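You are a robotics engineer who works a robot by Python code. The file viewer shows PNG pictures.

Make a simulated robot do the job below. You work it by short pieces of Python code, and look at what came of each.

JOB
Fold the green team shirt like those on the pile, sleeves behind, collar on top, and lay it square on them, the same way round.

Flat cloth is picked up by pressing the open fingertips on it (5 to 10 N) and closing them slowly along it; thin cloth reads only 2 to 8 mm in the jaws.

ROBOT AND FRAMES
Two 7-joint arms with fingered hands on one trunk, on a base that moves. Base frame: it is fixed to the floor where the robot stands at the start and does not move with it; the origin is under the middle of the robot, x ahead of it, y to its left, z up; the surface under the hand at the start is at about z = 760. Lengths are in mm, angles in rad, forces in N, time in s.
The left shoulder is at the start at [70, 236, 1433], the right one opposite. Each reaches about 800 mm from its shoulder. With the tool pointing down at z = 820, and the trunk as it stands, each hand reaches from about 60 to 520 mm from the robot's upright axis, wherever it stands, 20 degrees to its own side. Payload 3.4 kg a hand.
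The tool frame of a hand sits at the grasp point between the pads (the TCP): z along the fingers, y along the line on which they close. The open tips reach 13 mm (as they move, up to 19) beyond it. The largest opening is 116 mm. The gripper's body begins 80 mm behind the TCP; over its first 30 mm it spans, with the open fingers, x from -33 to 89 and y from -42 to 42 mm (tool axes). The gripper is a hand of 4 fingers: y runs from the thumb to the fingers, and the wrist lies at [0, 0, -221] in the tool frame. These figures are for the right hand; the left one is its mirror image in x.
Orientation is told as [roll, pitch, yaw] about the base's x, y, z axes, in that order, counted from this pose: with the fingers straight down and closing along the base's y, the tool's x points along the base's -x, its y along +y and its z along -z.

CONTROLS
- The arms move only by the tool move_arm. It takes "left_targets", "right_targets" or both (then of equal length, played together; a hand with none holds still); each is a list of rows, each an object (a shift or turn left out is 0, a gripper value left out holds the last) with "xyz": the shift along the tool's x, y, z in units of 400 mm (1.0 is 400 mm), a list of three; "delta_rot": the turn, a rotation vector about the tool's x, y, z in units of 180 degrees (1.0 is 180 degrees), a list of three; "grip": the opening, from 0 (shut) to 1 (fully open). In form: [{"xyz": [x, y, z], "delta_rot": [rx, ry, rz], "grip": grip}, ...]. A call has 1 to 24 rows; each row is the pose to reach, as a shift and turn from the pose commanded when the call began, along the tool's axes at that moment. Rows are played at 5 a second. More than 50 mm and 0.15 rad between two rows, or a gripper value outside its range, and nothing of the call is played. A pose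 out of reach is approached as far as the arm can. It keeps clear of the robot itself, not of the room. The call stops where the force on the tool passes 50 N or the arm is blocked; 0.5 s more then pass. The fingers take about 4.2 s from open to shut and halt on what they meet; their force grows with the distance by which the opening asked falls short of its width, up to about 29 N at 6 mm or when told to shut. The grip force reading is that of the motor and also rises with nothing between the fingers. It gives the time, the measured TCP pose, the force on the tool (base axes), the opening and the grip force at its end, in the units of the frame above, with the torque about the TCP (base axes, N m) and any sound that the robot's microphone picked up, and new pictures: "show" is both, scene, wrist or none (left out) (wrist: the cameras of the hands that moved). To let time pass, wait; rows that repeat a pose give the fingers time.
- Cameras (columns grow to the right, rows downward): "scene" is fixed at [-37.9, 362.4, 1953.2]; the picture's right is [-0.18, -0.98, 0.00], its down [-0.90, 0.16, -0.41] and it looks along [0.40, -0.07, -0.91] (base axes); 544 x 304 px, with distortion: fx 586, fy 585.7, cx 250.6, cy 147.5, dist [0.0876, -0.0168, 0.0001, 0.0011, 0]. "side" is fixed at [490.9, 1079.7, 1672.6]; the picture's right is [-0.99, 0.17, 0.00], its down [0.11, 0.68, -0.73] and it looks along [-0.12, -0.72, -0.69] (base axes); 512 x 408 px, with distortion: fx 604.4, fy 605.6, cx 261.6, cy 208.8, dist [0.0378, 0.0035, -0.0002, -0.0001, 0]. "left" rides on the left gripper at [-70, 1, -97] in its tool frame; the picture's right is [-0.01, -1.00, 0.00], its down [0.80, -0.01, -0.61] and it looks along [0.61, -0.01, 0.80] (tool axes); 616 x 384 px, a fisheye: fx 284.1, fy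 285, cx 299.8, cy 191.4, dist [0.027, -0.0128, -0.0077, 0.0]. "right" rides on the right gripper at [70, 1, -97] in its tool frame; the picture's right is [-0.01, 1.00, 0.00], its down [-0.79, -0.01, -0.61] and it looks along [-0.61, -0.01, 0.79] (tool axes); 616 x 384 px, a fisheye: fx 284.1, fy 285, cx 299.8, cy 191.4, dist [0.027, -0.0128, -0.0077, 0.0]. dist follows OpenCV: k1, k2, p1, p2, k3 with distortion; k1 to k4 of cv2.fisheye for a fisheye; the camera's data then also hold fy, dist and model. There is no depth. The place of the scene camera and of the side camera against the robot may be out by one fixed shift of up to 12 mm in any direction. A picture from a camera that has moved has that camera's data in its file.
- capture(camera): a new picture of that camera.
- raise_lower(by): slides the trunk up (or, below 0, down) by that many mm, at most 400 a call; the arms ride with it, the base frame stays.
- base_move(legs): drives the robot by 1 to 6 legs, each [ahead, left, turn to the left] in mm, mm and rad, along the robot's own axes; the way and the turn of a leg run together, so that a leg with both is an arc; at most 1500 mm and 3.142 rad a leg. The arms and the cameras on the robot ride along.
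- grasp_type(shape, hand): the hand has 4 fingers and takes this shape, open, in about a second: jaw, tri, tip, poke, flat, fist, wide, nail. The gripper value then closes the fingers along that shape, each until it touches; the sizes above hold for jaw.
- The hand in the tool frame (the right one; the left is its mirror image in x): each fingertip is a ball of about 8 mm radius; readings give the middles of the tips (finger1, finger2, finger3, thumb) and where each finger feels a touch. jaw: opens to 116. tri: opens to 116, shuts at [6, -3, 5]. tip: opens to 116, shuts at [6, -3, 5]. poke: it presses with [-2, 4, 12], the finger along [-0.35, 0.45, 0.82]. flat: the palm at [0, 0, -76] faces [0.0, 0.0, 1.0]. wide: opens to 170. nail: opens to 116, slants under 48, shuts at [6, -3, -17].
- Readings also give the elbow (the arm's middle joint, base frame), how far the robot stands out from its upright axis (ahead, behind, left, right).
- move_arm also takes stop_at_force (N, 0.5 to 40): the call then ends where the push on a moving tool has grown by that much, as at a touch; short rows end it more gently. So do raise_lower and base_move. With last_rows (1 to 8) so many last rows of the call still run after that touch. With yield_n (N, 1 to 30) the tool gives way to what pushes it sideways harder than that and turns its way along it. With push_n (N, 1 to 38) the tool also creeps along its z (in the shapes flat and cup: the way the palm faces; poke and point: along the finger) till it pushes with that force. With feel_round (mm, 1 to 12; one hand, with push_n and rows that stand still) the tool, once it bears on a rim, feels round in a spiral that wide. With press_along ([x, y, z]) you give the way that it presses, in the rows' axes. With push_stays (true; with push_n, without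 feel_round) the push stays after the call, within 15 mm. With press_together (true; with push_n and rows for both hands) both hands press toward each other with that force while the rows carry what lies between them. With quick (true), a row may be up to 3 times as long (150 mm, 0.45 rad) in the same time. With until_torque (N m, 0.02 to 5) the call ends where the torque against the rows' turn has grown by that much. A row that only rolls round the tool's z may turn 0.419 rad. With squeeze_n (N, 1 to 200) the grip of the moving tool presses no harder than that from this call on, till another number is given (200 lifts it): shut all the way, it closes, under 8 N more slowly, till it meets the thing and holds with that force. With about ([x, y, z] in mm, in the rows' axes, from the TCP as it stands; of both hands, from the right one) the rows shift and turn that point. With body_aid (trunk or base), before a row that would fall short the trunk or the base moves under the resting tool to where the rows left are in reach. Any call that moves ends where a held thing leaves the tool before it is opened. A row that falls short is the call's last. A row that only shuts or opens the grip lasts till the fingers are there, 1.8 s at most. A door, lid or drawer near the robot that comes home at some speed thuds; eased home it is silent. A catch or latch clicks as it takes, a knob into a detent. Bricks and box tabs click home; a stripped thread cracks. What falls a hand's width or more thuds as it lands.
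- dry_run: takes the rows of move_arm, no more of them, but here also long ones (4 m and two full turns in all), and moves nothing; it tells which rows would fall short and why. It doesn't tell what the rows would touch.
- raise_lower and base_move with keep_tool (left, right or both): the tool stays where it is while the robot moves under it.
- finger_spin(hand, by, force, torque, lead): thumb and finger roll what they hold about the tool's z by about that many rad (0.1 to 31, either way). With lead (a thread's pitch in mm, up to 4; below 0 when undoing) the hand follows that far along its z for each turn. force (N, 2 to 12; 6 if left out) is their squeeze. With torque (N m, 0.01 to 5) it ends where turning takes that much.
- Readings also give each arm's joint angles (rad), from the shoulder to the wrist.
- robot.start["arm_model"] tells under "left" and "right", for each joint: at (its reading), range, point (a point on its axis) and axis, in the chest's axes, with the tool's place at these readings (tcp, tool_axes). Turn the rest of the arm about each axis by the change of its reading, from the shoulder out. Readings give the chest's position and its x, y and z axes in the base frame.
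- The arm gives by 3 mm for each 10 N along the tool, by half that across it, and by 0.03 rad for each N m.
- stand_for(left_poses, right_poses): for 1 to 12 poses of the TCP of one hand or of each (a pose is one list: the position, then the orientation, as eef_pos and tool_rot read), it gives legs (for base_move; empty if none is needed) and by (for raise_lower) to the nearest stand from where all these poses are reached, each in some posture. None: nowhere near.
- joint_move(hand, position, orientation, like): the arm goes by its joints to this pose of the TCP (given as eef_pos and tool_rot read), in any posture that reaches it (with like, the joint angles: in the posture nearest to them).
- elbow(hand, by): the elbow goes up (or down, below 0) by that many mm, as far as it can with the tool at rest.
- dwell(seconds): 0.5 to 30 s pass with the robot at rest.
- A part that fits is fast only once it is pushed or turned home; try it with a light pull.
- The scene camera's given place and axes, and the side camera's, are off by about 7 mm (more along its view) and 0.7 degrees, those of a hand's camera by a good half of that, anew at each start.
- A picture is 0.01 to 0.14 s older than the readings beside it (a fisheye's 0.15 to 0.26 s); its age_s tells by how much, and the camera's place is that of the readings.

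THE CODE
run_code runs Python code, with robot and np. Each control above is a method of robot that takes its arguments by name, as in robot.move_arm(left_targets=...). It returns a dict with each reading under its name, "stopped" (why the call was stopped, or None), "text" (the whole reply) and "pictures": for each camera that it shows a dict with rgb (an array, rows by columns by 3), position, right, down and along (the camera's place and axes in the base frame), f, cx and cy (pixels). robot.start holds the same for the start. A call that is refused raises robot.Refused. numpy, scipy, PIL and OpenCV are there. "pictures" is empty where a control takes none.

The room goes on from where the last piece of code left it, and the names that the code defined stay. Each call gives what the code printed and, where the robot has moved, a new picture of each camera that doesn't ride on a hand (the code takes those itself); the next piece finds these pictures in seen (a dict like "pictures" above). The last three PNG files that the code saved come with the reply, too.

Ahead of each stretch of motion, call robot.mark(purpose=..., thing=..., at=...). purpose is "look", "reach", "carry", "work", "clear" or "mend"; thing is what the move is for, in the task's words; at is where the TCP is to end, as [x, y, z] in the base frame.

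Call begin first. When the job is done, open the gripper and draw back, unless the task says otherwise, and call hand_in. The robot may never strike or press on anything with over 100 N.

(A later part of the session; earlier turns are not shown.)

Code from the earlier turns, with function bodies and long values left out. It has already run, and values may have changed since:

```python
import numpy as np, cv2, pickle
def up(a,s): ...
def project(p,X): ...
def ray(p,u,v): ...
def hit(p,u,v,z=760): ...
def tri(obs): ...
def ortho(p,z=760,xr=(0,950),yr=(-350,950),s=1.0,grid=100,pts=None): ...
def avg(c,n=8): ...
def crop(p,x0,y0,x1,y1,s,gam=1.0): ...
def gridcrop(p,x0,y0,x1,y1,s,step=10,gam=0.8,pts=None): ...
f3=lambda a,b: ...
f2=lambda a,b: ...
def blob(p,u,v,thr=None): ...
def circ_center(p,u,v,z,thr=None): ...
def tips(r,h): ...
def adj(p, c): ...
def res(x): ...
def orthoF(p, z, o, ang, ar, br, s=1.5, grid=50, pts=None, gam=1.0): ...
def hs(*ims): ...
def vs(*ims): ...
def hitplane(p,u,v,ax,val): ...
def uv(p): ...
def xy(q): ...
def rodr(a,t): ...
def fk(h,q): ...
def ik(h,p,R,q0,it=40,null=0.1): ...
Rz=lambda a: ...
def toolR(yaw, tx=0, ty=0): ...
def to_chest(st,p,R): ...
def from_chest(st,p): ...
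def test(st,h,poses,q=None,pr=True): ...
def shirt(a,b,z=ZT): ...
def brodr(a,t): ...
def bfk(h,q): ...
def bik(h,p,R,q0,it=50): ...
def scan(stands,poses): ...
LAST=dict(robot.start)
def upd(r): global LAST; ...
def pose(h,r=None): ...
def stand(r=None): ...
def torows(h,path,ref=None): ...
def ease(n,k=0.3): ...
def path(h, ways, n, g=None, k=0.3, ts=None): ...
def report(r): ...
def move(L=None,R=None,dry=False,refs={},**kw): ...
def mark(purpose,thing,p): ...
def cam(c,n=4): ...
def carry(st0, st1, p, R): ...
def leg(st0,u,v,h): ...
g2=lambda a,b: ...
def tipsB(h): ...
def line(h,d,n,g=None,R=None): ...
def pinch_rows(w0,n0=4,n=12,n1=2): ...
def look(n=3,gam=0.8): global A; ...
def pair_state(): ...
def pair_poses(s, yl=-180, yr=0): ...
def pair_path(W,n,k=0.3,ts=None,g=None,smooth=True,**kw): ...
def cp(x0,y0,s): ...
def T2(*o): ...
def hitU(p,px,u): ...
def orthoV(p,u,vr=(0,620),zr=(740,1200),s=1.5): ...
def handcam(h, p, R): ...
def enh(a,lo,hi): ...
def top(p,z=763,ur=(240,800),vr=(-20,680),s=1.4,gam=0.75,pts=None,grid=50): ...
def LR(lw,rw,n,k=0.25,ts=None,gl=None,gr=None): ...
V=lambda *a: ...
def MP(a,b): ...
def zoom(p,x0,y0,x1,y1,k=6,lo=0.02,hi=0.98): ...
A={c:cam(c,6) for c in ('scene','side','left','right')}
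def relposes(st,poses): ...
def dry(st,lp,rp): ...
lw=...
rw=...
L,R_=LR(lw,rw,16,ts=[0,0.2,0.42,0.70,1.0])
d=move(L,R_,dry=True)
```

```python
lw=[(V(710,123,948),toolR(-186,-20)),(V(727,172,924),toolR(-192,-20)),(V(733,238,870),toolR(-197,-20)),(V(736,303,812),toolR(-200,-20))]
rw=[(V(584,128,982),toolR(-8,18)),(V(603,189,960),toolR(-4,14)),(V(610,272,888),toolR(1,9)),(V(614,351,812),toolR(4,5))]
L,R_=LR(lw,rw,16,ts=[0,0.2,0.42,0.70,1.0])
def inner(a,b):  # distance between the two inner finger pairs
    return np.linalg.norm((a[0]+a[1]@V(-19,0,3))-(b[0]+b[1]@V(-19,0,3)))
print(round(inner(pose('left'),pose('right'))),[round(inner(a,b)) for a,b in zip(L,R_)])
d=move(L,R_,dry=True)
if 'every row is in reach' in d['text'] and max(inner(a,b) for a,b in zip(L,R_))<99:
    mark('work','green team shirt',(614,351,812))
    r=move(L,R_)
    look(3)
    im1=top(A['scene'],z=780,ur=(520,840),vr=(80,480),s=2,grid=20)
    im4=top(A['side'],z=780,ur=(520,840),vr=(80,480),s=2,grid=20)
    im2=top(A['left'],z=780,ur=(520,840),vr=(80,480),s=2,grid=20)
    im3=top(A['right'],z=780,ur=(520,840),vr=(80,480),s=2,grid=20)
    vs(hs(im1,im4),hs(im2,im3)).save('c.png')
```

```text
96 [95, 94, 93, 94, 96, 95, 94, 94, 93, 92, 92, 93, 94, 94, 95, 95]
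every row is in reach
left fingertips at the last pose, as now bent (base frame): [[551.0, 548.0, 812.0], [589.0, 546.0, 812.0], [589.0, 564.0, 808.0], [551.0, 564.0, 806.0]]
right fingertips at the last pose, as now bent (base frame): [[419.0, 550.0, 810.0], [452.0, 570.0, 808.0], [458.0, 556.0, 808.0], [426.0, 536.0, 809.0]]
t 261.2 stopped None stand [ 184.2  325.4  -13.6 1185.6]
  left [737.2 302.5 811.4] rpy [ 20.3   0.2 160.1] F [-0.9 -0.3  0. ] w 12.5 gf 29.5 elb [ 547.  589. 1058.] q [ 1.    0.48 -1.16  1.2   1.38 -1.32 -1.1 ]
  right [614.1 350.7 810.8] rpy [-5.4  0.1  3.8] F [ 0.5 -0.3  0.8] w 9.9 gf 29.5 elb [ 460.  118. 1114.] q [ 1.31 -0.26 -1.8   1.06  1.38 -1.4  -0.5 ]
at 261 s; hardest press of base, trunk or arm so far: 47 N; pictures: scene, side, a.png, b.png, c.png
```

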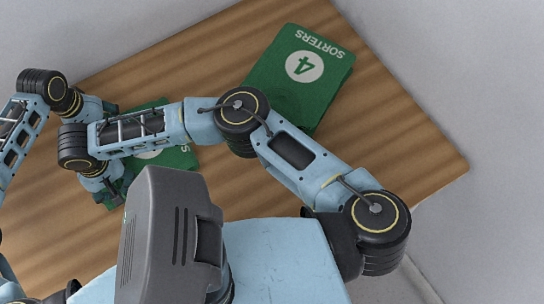

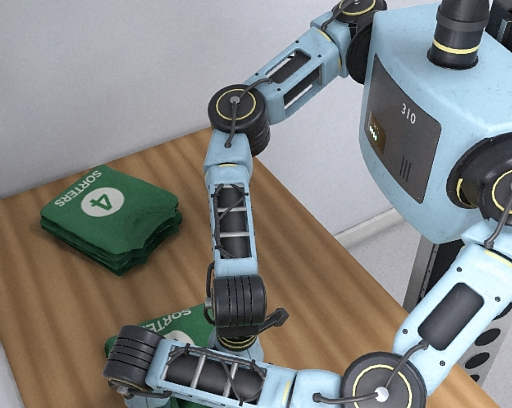

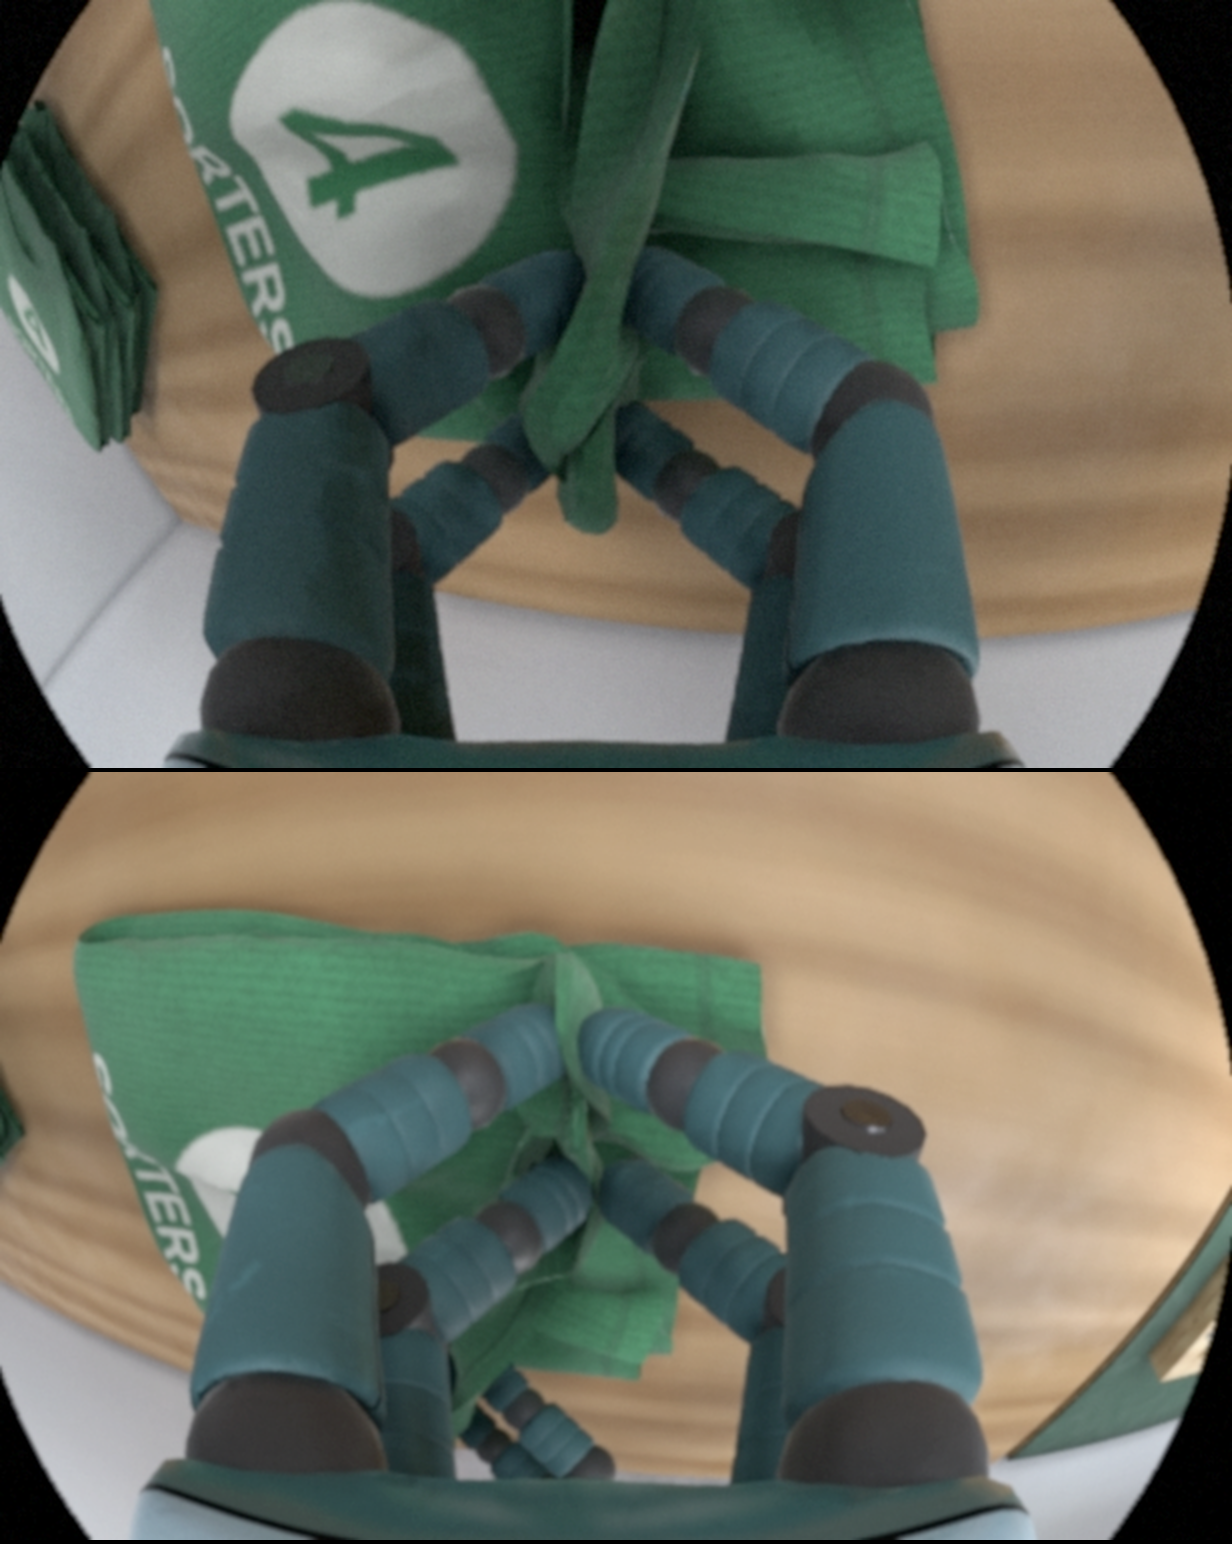

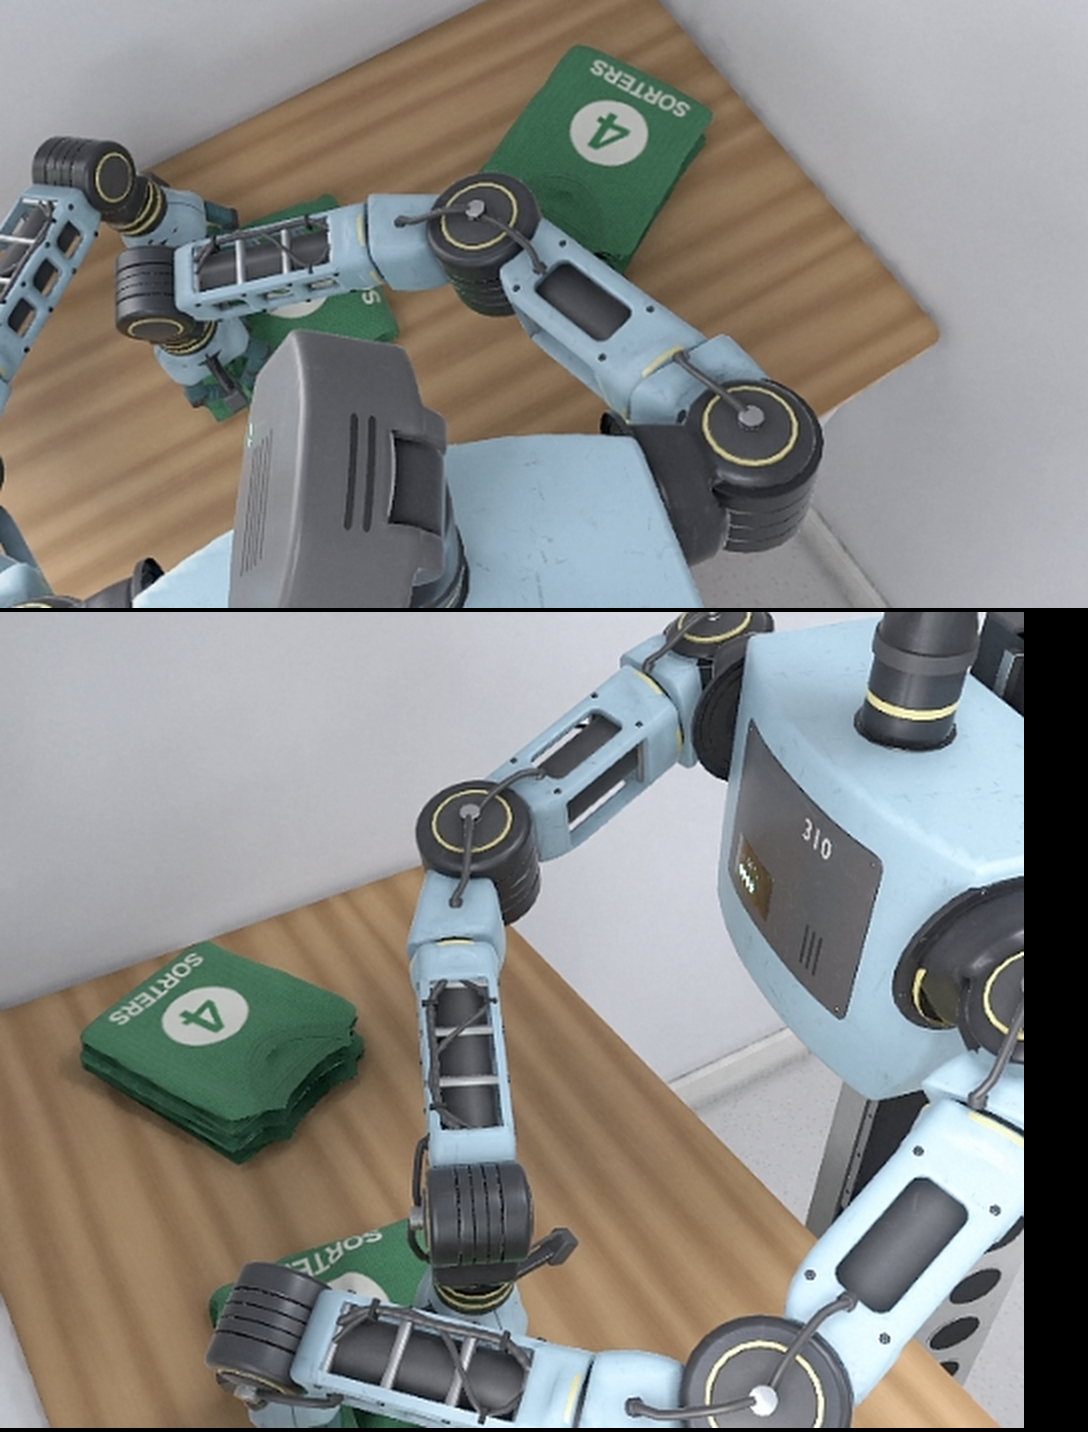

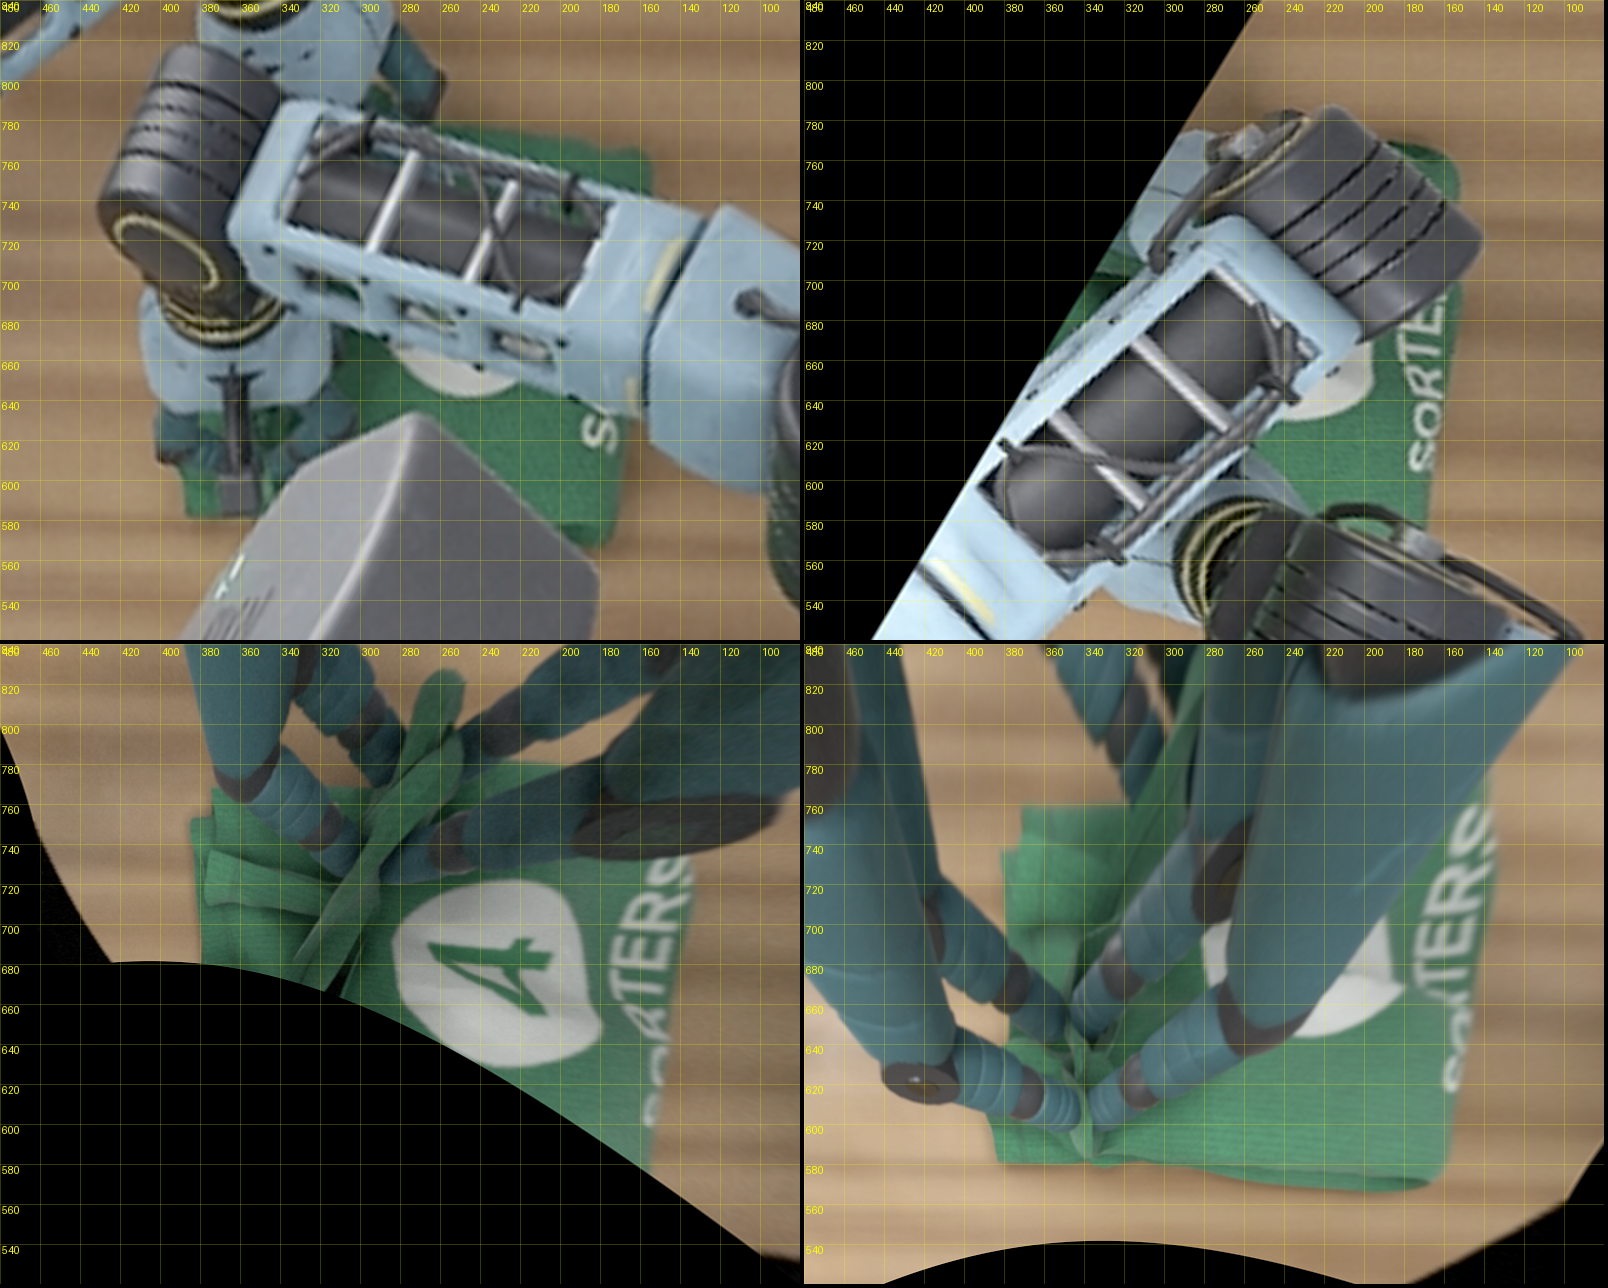

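```python
lw=[(V(735,320,818),toolR(-199,-20)),(V(734,338,803),toolR(-198,-20))]
rw=[(V(612,367,818),toolR(4,3)),(V(611,383,802),toolR(4,2))]
L,R_=LR(lw,rw,6)
print([round(inner(a,b)) for a,b in zip(L,R_)])
d=move(L,R_,dry=True)
if 'every row is in reach' in d['text']:
    mark('work','green team shirt',(611,383,802))
    r=move(L,R_)
    look(3)
    im1=top(A['scene'],z=785,ur=(520,840),vr=(80,480),s=2,grid=20)
    im4=top(A['side'],z=785,ur=(520,840),vr=(80,480),s=2,grid=20)
    im2=top(A['left'],z=785,ur=(520,840),vr=(80,480),s=2,grid=20)
    im3=top(A['right'],z=785,ur=(520,840),vr=(80,480),s=2,grid=20)
    vs(hs(im1,im4),hs(im2,im3)).save('c.png')
```

```text
[96, 96, 96, 96, 95, 95]
every row is in reach
left fingertips at the last pose, as now bent (base frame): [[536.0, 580.0, 804.0], [574.0, 579.0, 804.0], [573.0, 596.0, 800.0], [534.0, 596.0, 798.0]]
right fingertips at the last pose, as now bent (base frame): [[404.0, 578.0, 801.0], [437.0, 599.0, 800.0], [443.0, 585.0, 799.0], [411.0, 565.0, 800.0]]
t 263.0 stopped None stand [ 184.2  325.3  -13.6 1185.4]
  left [733.5 337.7 803.9] rpy [ 19.9  -0.1 161.7] F [-1.1 -0.6  0.7] w 12.5 gf 28.4 elb [ 538.  619. 1059.] q [ 0.97  0.6  -1.18  1.29  1.4  -1.29 -1.09]
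  right [610.6 382.6 802. ] rpy [-2.   0.1  4.1] F [ 0.5 -1.1  1. ] w 9.9 gf 29.0 elb [ 453.  139. 1105.] q [ 1.26 -0.34 -1.78  0.96  1.37 -1.35 -0.52]
at 263 s; hardest press of base, trunk or arm so far: 47 N; pictures: scene, side, a.png, b.png, c.png
```

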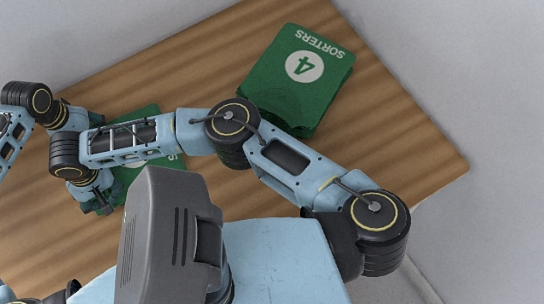

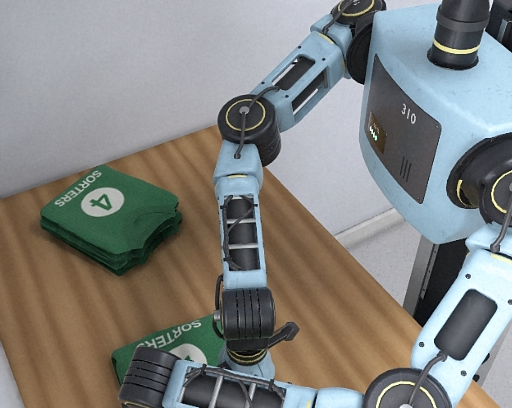

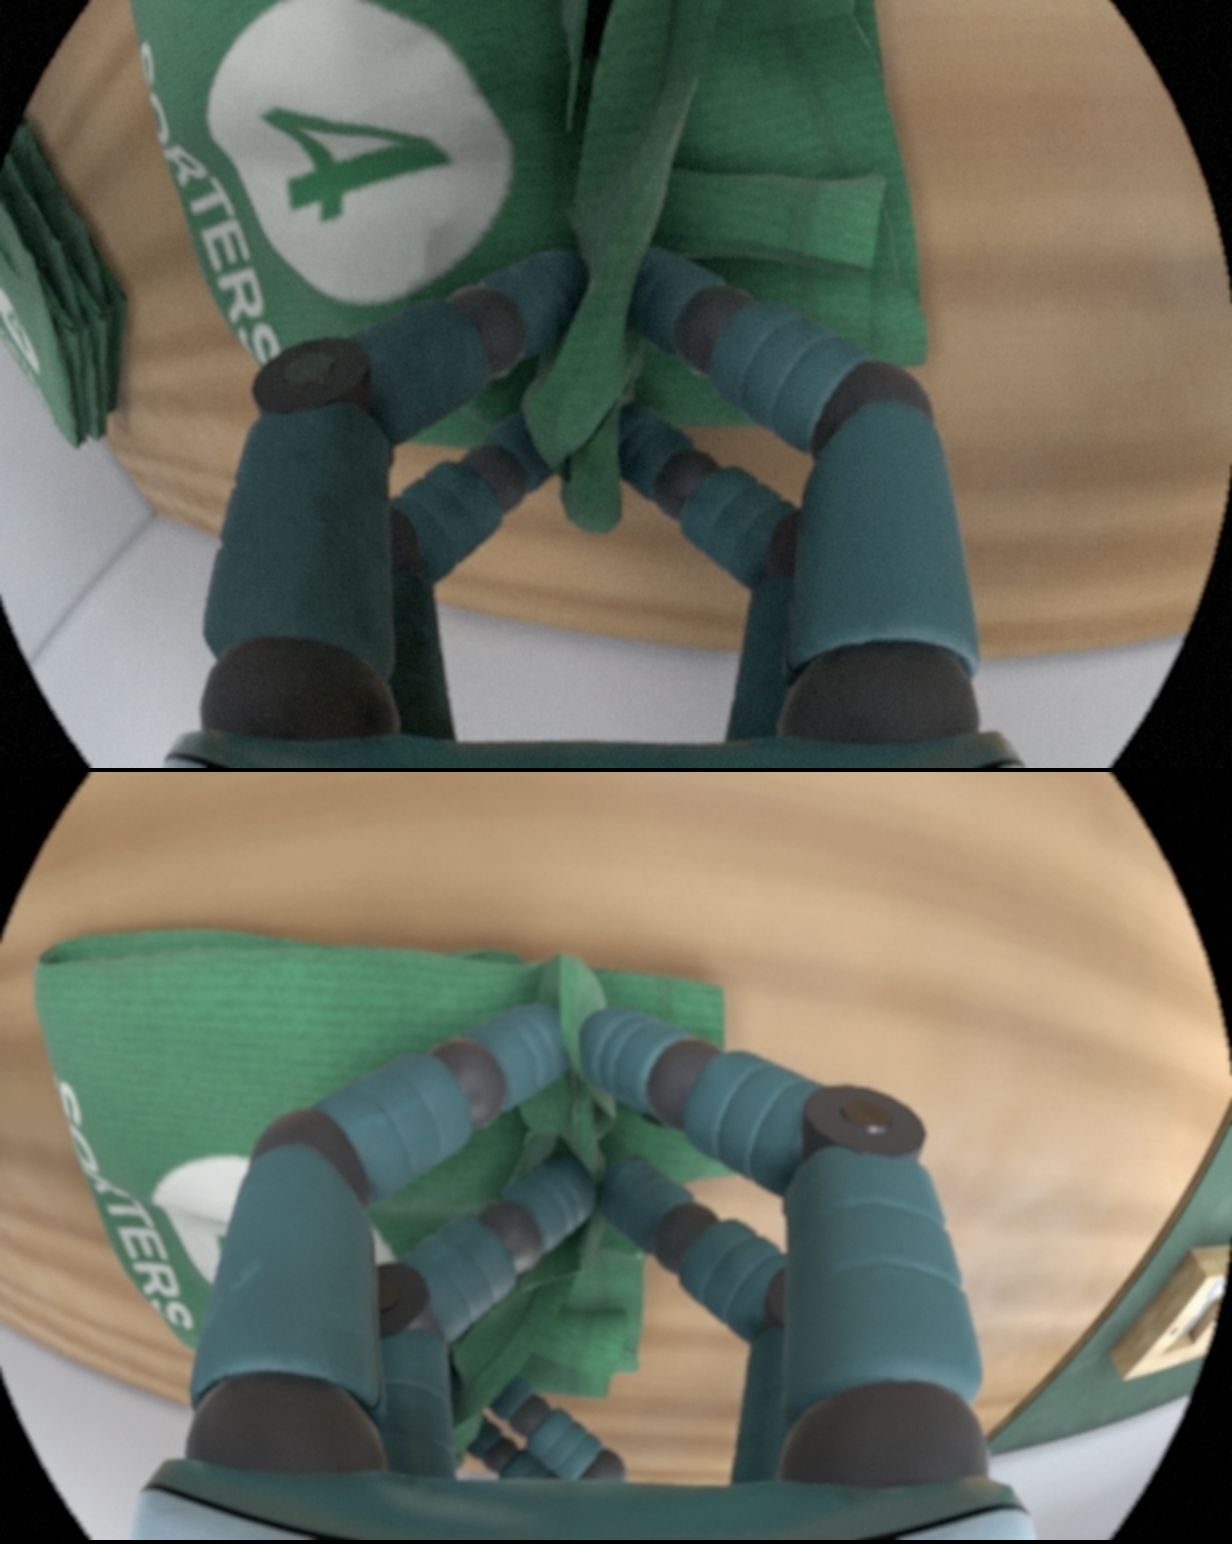

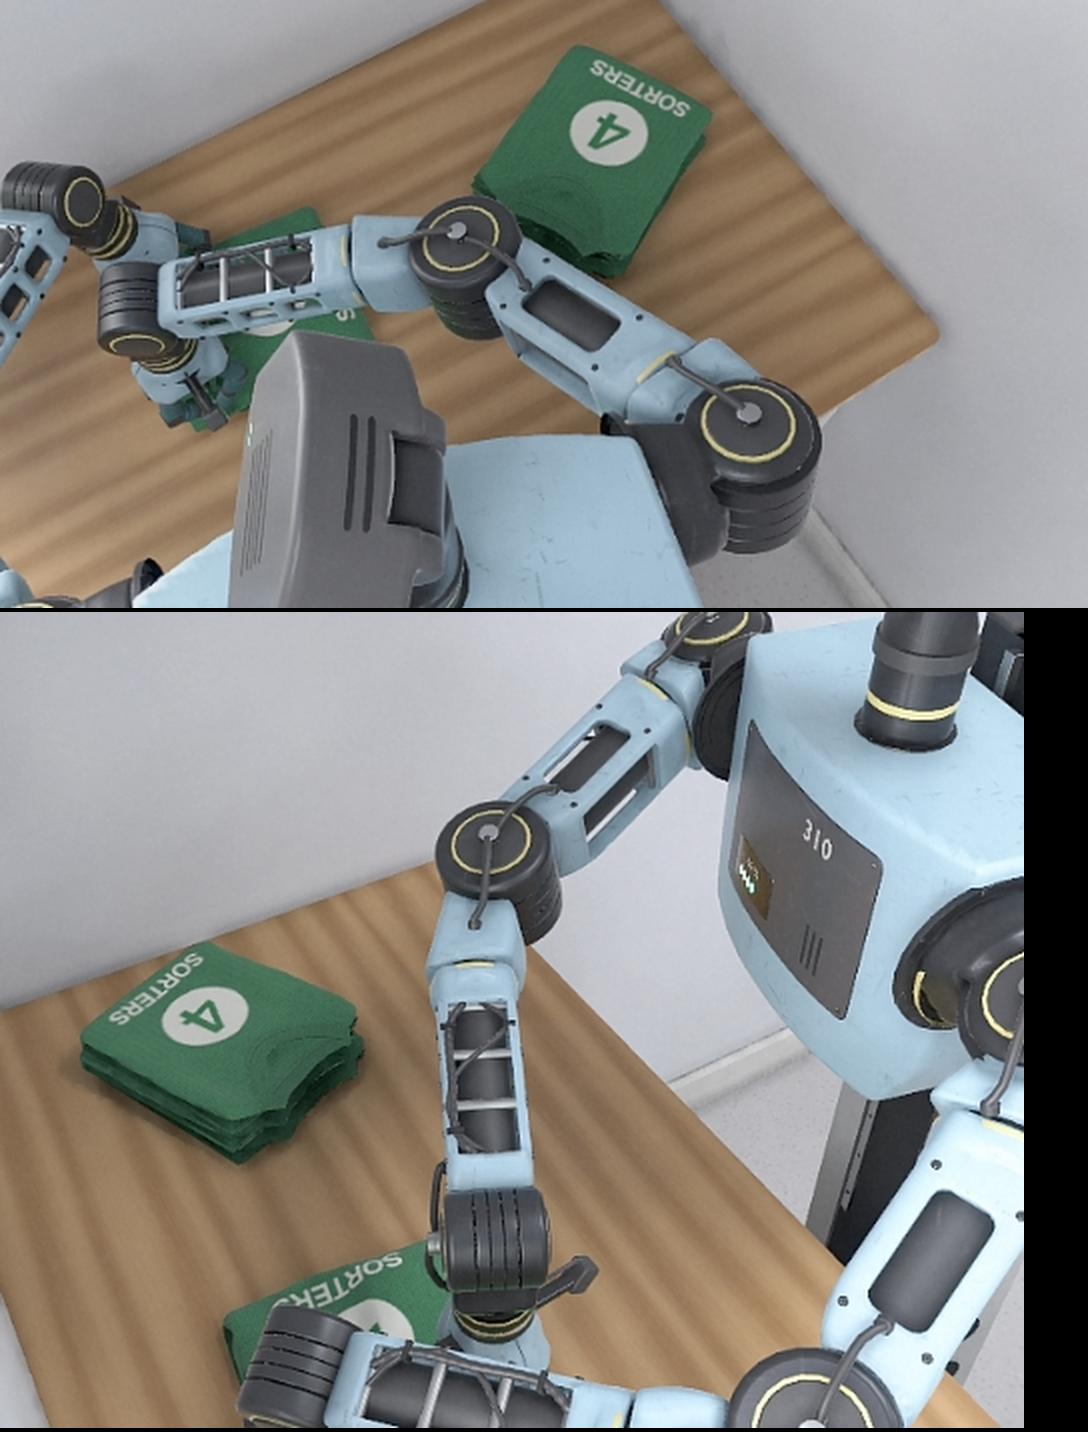

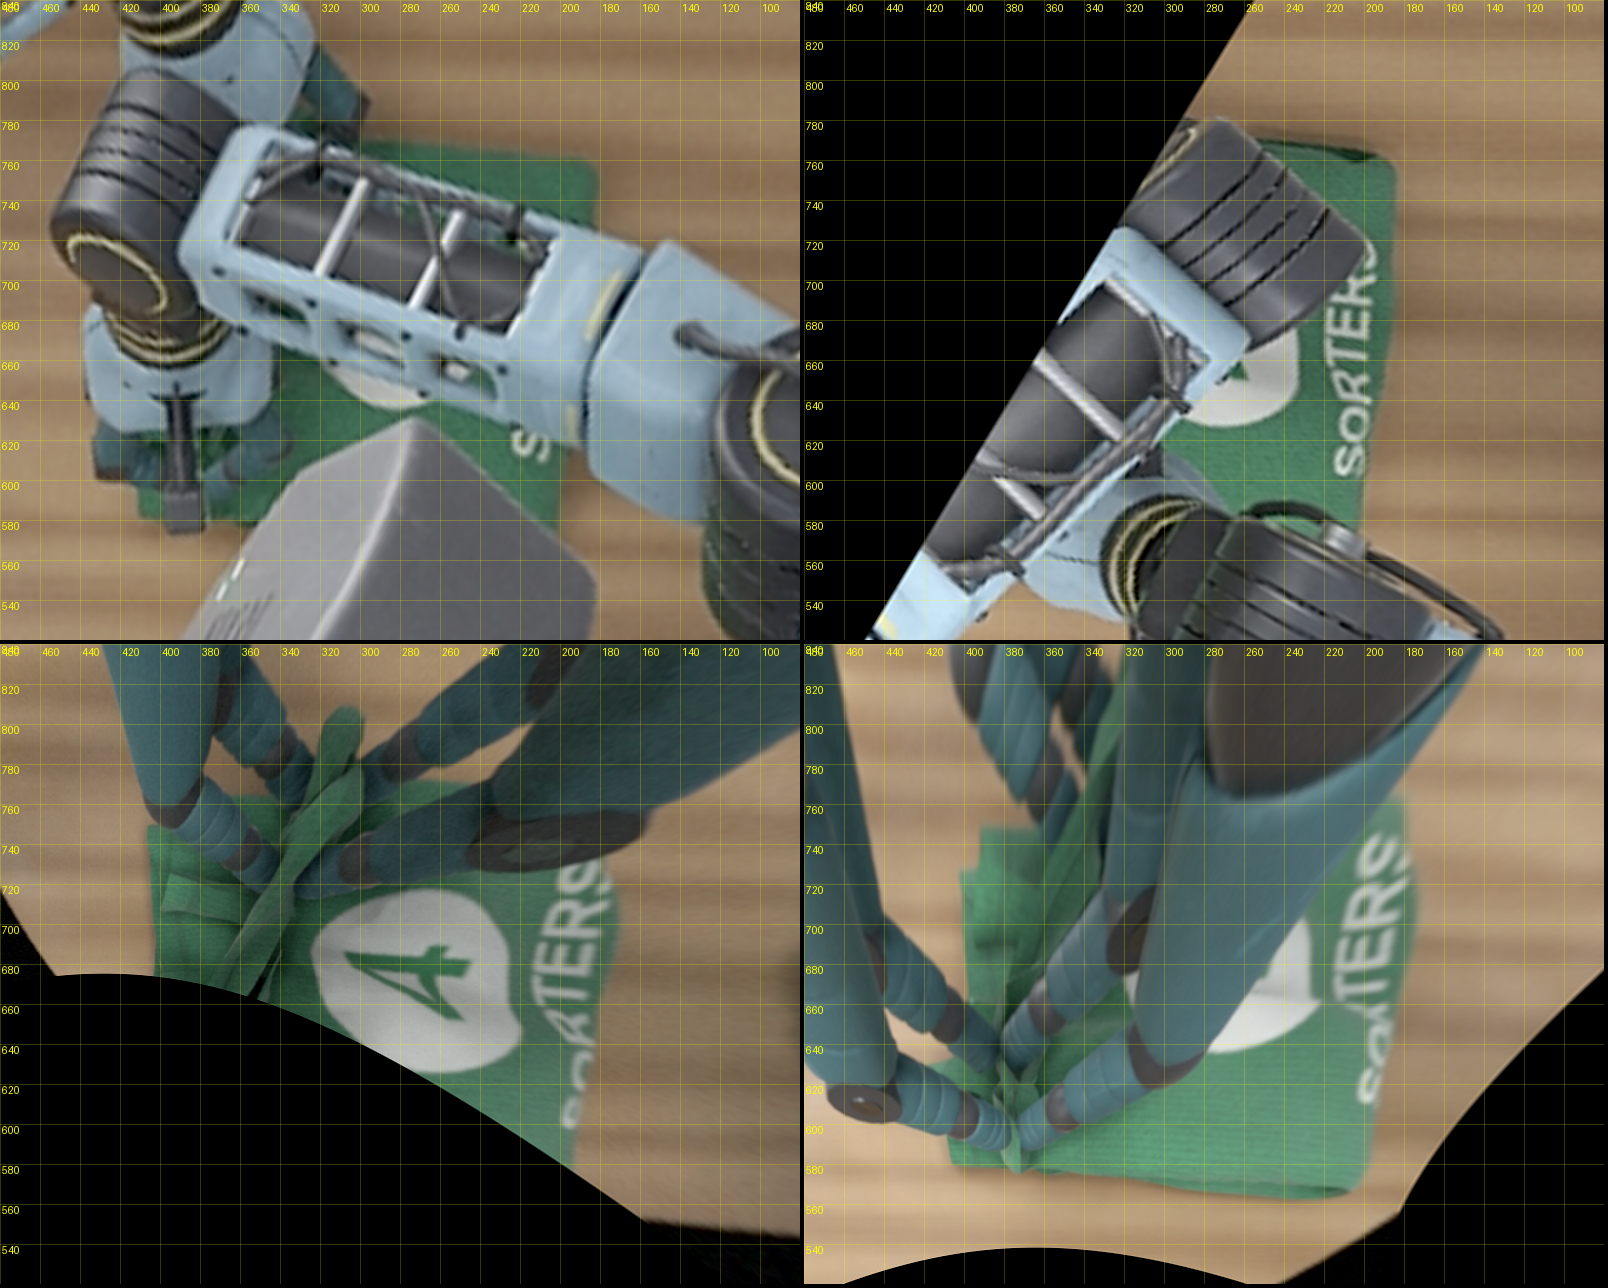

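```python
ql=np.array(LAST['left_joint angles']); qr=np.array(LAST['right_joint angles'])
lp=[(V(722,195,860),toolR(-185,15)),(V(722,198,785),toolR(-185,20)),(V(722,200,778),toolR(-185,20)),(V(705,150,900),toolR(-180,0)),(V(700,130,1015),toolR(-175,-5))]
rp=[(V(610,205,860),toolR(-5,-15)),(V(610,210,785),toolR(-5,-20)),(V(610,212,778),toolR(-5,-20)),(V(593,150,900),toolR(0,0)),(V(588,120,1015),toolR(5,5))]
for st in [(190,235,-20,1185),(190,215,-24,1185),(190,200,-20,1185)]:
    print(st,dry(st,lp,rp)[:250])
st=(190,215,-24,1185)
test(st,'left',lp,q=ql); test(st,'right',rp,q=qr)
ph=np.radians(116.5); pa=np.array([np.cos(ph),np.sin(ph),0]); pb=np.array([np.cos(ph-np.pi/2),np.sin(ph-np.pi/2),0]); PF=V(686,-232,0)
def PP(a,b,z): return PF+a*pa+b*pb+V(0,0,z)
for tilt in (0,12,20):
  lq=[(PP(270,56,1045),toolR(-153.5,-10)),(PP(130,56,945),toolR(-153.5,-15)),(PP(18,56,840),toolR(-153.5,-tilt))]
  rq=[(PP(270,-56,1045),toolR(26.5,10)),(PP(130,-56,945),toolR(26.5,15)),(PP(18,-56,840),toolR(26.5,tilt))]
  for st in [(200,140,-42,1185),(200,165,-45,1185)]:
    print('tilt',tilt,st,dry(st,lq,rq)[:200])
    test(st,'left',lq[-1:],q=ql); test(st,'right',rq,q=qr)
```

```text
(190, 235, -20, 1185) every row is in reach
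(190, 215, -24, 1185) every row is in reach
(190, 200, -20, 1185) every row is in reach
  left [722. 195. 860.] err 0 0.00 q [ 1.33  0.59 -1.59  1.5   1.3  -1.66 -0.31] margin 0.35 j6 elbow [ 622.  423. 1128.] sw 461
  left [722. 198. 785.] err 0 0.00 q [ 1.24  0.46 -1.7   1.3   1.23 -1.56 -0.33] margin 0.44 j6 elbow [ 615.  390. 1099.] sw 495
  left [722. 200. 778.] err 0 0.00 q [ 1.23  0.46 -1.7   1.29  1.23 -1.55 -0.33] margin 0.46 j6 elbow [ 614.  390. 1096.] sw 496
  left [705. 150. 900.] err 0 0.00 q [ 1.4   0.67 -1.55  1.64  1.44 -1.5  -0.18] margin 0.51 j6 elbow [ 624.  443. 1148.] sw 436
  left [ 700.  130. 1015.] err 0 0.00 q [ 1.66  0.68 -1.53  1.68  1.66 -1.57 -0.06] margin 0.44 j6 elbow [ 625.  444. 1208.] sw 429
  right [610. 205. 860.] err 0 0.00 q [ 1.25 -0.07 -1.58  1.33  1.39 -1.28 -0.51] margin 0.33 j2 elbow [ 417.  -91. 1101.] sw 490
  right [610. 210. 785.] err 0 0.00 q [ 1.04 -0.07 -1.55  1.2   1.26 -1.15 -0.66] margin 0.33 j2 elbow [ 395.  -81. 1048.] sw 509
  right [610. 212. 778.] err 0 0.00 q [ 0.99 -0.09 -1.52  1.18  1.21 -1.17 -0.68] margin 0.32 j2 elbow [ 391.  -76. 1039.] sw 512
  right [593. 150. 900.] err 0 0.00 q [ 1.41 -0.04 -1.61  1.44  1.42 -1.52 -0.5 ] margin 0.36 j2 elbow [ 424. -103. 1141.] sw 471
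  right [ 588.  120. 1015.] err 0 0.00 q [ 1.78  0.   -1.63  1.51  1.74 -1.6  -0.58] margin 0.40 j6 elbow [ 418. -115. 1242.] sw 460
tilt 0 (200, 140, -42, 1185) every row is in reach
  left [ 728. -191.  840.] err 0 0.00 q [ 1.25  0.08 -1.28  0.61  1.18 -1.45  0.13] margin 0.48 j2 elbow [ 605.   84. 1108.] sw 568
  right [ 515.  -15. 1045.] err 0 0.00 q [ 1.94 -0.05 -1.6   1.72  1.78 -1.57 -1.01] margin 0.35 j2 elbow [ 315. -224. 1282.] sw 421
  right [ 578. -141.  945.] err 0 0.00 q [ 1.69  0.07 -1.77  1.54  1.44 -1.45 -1.29] margin 0.47 j2 elbow [ 307. -262. 1212.] sw 455
  right [ 628. -241.  840.] err 0 0.00 q [ 1.33 -0.1  -1.6   0.63  1.43 -1.38 -2.01] margin 0.30 j2 elbow [ 330. -218. 1122.] sw 566
tilt 0 (200, 165, -45, 1185) right hand would fall short: row 3 (row 3: the arm is stretched; short by 9.0 mm and 0.017 rad; the last pose is in reach with the trunk moved by -50.0 mm; with body_aid the robot looks for a place fr
  left [ 728. -191.  840.] err 0 0.00 q [ 1.27  0.02 -1.25  0.44  1.17 -1.43  0.08] margin 0.41 j4 elbow [ 592.   77. 1114.] sw 576
  right [ 515.  -15. 1045.] err 0 0.00 q [ 1.92 -0.04 -1.6   1.69  1.76 -1.57 -1.1 ] margin 0.36 j2 elbow [ 295. -207. 1279.] sw 426
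  right [ 578. -141.  945.] err 0 0.00 q [ 1.67  0.05 -1.76  1.46  1.43 -1.45 -1.39] margin 0.45 j2 elbow [ 290. -238. 1206.] sw 468
  right [ 628. -241.  840.] err 4 0.01 q [ 1.33 -0.36 -1.53  0.15  1.41 -1.36 -2.29] margin 0.04 j2 elbow [ 342. -136. 1128.] sw 580
tilt 12 (200, 140, -42, 1185) every row is in reach
  left [ 728. -191.  840.] err 0 0.00 q [ 1.14  0.33 -1.25  1.08  1.07 -1.33  0.33] margin 0.68 j6 elbow [ 639.  146. 1083.] sw 525
  right [ 515.  -15. 1045.] err 0 0.00 q [ 1.94 -0.05 -1.6   1.72  1.78 -1.57 -1.01] margin 0.35 j2 elbow [ 315. -224. 1282.] sw 421
  right [ 578. -141.  945.] err 0 0.00 q [ 1.69  0.07 -1.77  1.54  1.44 -1.45 -1.29] margin 0.47 j2 elbow [ 307. -262. 1212.] sw 455
  right [ 628. -241.  840.] err 0 0.00 q [ 1.36  0.01 -1.68  0.97  1.24 -1.32 -1.74] margin 0.41 j2 elbow [ 313. -245. 1124.] sw 538
tilt 12 (200, 165, -45, 1185) every row is in reach
  left [ 728. -191.  840.] err 0 0.00 q [ 1.15  0.32 -1.24  1.02  1.07 -1.32  0.33] margin 0.69 j6 elbow [ 639.  146. 1085.] sw 532
  right [ 515.  -15. 1045.] err 0 0.00 q [ 1.92 -0.04 -1.6   1.69  1.76 -1.57 -1.1 ] margin 0.36 j2 elbow [ 295. -207. 1279.] sw 426
  right [ 578. -141.  945.] err 0 0.00 q [ 1.67  0.05 -1.76  1.46  1.43 -1.45 -1.39] margin 0.45 j2 elbow [ 290. -238. 1206.] sw 468
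  right [ 628. -241.  840.] err 0 0.00 q [ 1.34 -0.09 -1.65  0.77  1.24 -1.3  -1.88] margin 0.31 j2 elbow [ 309. -202. 1121.] sw 556
tilt 20 (200, 140, -42, 1185) every row is in reach
  left [ 728. -191.  840.] err 0 0.00 q [ 1.06  0.43 -1.21  1.27  0.96 -1.23  0.41] margin 0.78 j6 elbow [ 646.  177. 1068.] sw 499
  right [ 515.  -15. 1045.] err 0 0.00 q [ 1.94 -0.05 -1.6   1.72  1.78 -1.57 -1.01] margin 0.35 j2 elbow [ 315. -224. 1282.] sw 421
  right [ 578. -141.  945.] err 0 0.00 q [ 1.69  0.07 -1.77  1.54  1.44 -1.45 -1.29] margin 0.47 j2 elbow [ 307. -262. 1212.] sw 455
  right [ 628. -241.  840.] err 0 0.00 q [ 1.36  0.04 -1.73  1.1   1.1  -1.31 -1.58] margin 0.44 j2 elbow [ 309. -250. 1124.] sw 522
tilt 20 (200, 165, -45, 1185) every row is in reach
  left [ 728. -191.  840.] err 0 0.00 q [ 1.07  0.43 -1.2   1.22  0.96 -1.22  0.42] margin 0.79 j6 elbow [ 648.  177. 1070.] sw 506
  right [ 515.  -15. 1045.] err 0 0.00 q [ 1.92 -0.04 -1.6   1.69  1.76 -1.57 -1.1 ] margin 0.36 j2 elbow [ 295. -207. 1279.] sw 426
  right [ 578. -141.  945.] err 0 0.00 q [ 1.67  0.05 -1.76  1.46  1.43 -1.45 -1.39] margin 0.45 j2 elbow [ 290. -238. 1206.] sw 468
  right [ 628. -241.  840.] err 0 0.00 q [ 1.34 -0.04 -1.7   0.95  1.09 -1.28 -1.71] margin 0.36 j2 elbow [ 301. -214. 1119.] sw 539
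at 263 s; hardest press of base, trunk or arm so far: 47 N; pictures: scene, side
```

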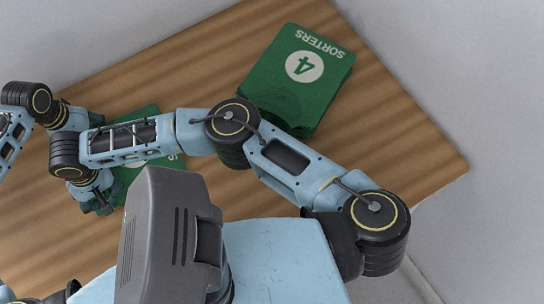

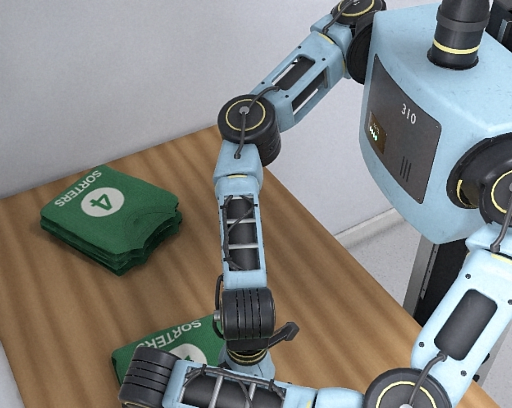

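```python
mark('clear','green team shirt',(608,350,885))
Rl=pose('left')[1]; Rr=pose('right')[1]
gs=[None,0.16,0.21,0.26,0.30,0.33,0.33]
Lp=[V(733.5,339,801),V(733.5,340,801),V(733.5,341,802),V(733.5,342,805),V(733.5,343,809),V(733.5,343,816),V(733,343,826)]
Rp=[V(610.6,383,799),V(610.6,384,799),V(610.6,384,800),V(610.6,385,803),V(610.6,385,807),V(610.6,385,814),V(610.6,385,824)]
L2=[(p,Rl,g) for p,g in zip(Lp,gs)]; R2=[(p,Rr,g) for p,g in zip(Rp,gs)]
for s_,a,b in zip((0.1,0.35,0.65,0.9,1.0),[V(731,342,843),V(728,339,862),V(724,336,876),V(721,334,883),V(720,333,885)],[V(610,382,841),V(609,374,860),V(608,363,875),V(607,354,883),V(607,350,885)]):
    L2.append((a,toolR(-198+16*s_,-20+18*s_),0.33)); R2.append((b,toolR(4-4*s_,2-6*s_),0.33))
d=move(L2,R2,dry=True)
if 'every row is in reach' in d['text']:
    r=move(L2,R2)
    look(3)
    im1=top(A['scene'],z=785,ur=(520,840),vr=(80,480),s=2,grid=20)
    im4=top(A['side'],z=785,ur=(520,840),vr=(80,480),s=2,grid=20)
    im2=top(A['left'],z=785,ur=(520,840),vr=(80,480),s=2,grid=20)
    im3=top(A['right'],z=785,ur=(520,840),vr=(80,480),s=2,grid=20)
    vs(hs(im1,im4),hs(im2,im3)).save('c.png')
```

```text
every row is in reach
left fingertips at the last pose, as now bent (base frame): [[528.0, 565.0, 883.0], [565.0, 576.0, 882.0], [558.0, 593.0, 883.0], [522.0, 581.0, 882.0]]
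right fingertips at the last pose, as now bent (base frame): [[413.0, 548.0, 884.0], [446.0, 566.0, 884.0], [452.0, 552.0, 882.0], [418.0, 534.0, 881.0]]
t 265.8 stopped None stand [ 184.2  325.4  -13.6 1184.9]
  left [721.4 333.8 885.9] rpy [  2.8  -1.3 177.6] F [6.8 2.4 1. ] w 38.4 gf 0.0 elb [ 560.  601. 1095.] q [ 1.16  0.55 -1.23  1.48  1.25 -1.62 -0.52]
  right [605.5 349.4 885.1] rpy [ 4.6 -1.3  0.1] F [-7.2 -2.1 -1.5] w 37.6 gf 0.1 elb [ 467.   58. 1141.] q [ 1.42 -0.05 -1.65  1.4   1.44 -1.39 -0.35]
at 266 s; hardest press of base, trunk or arm so far: 47 N; pictures: scene, side, a.png, b.png, c.png
```

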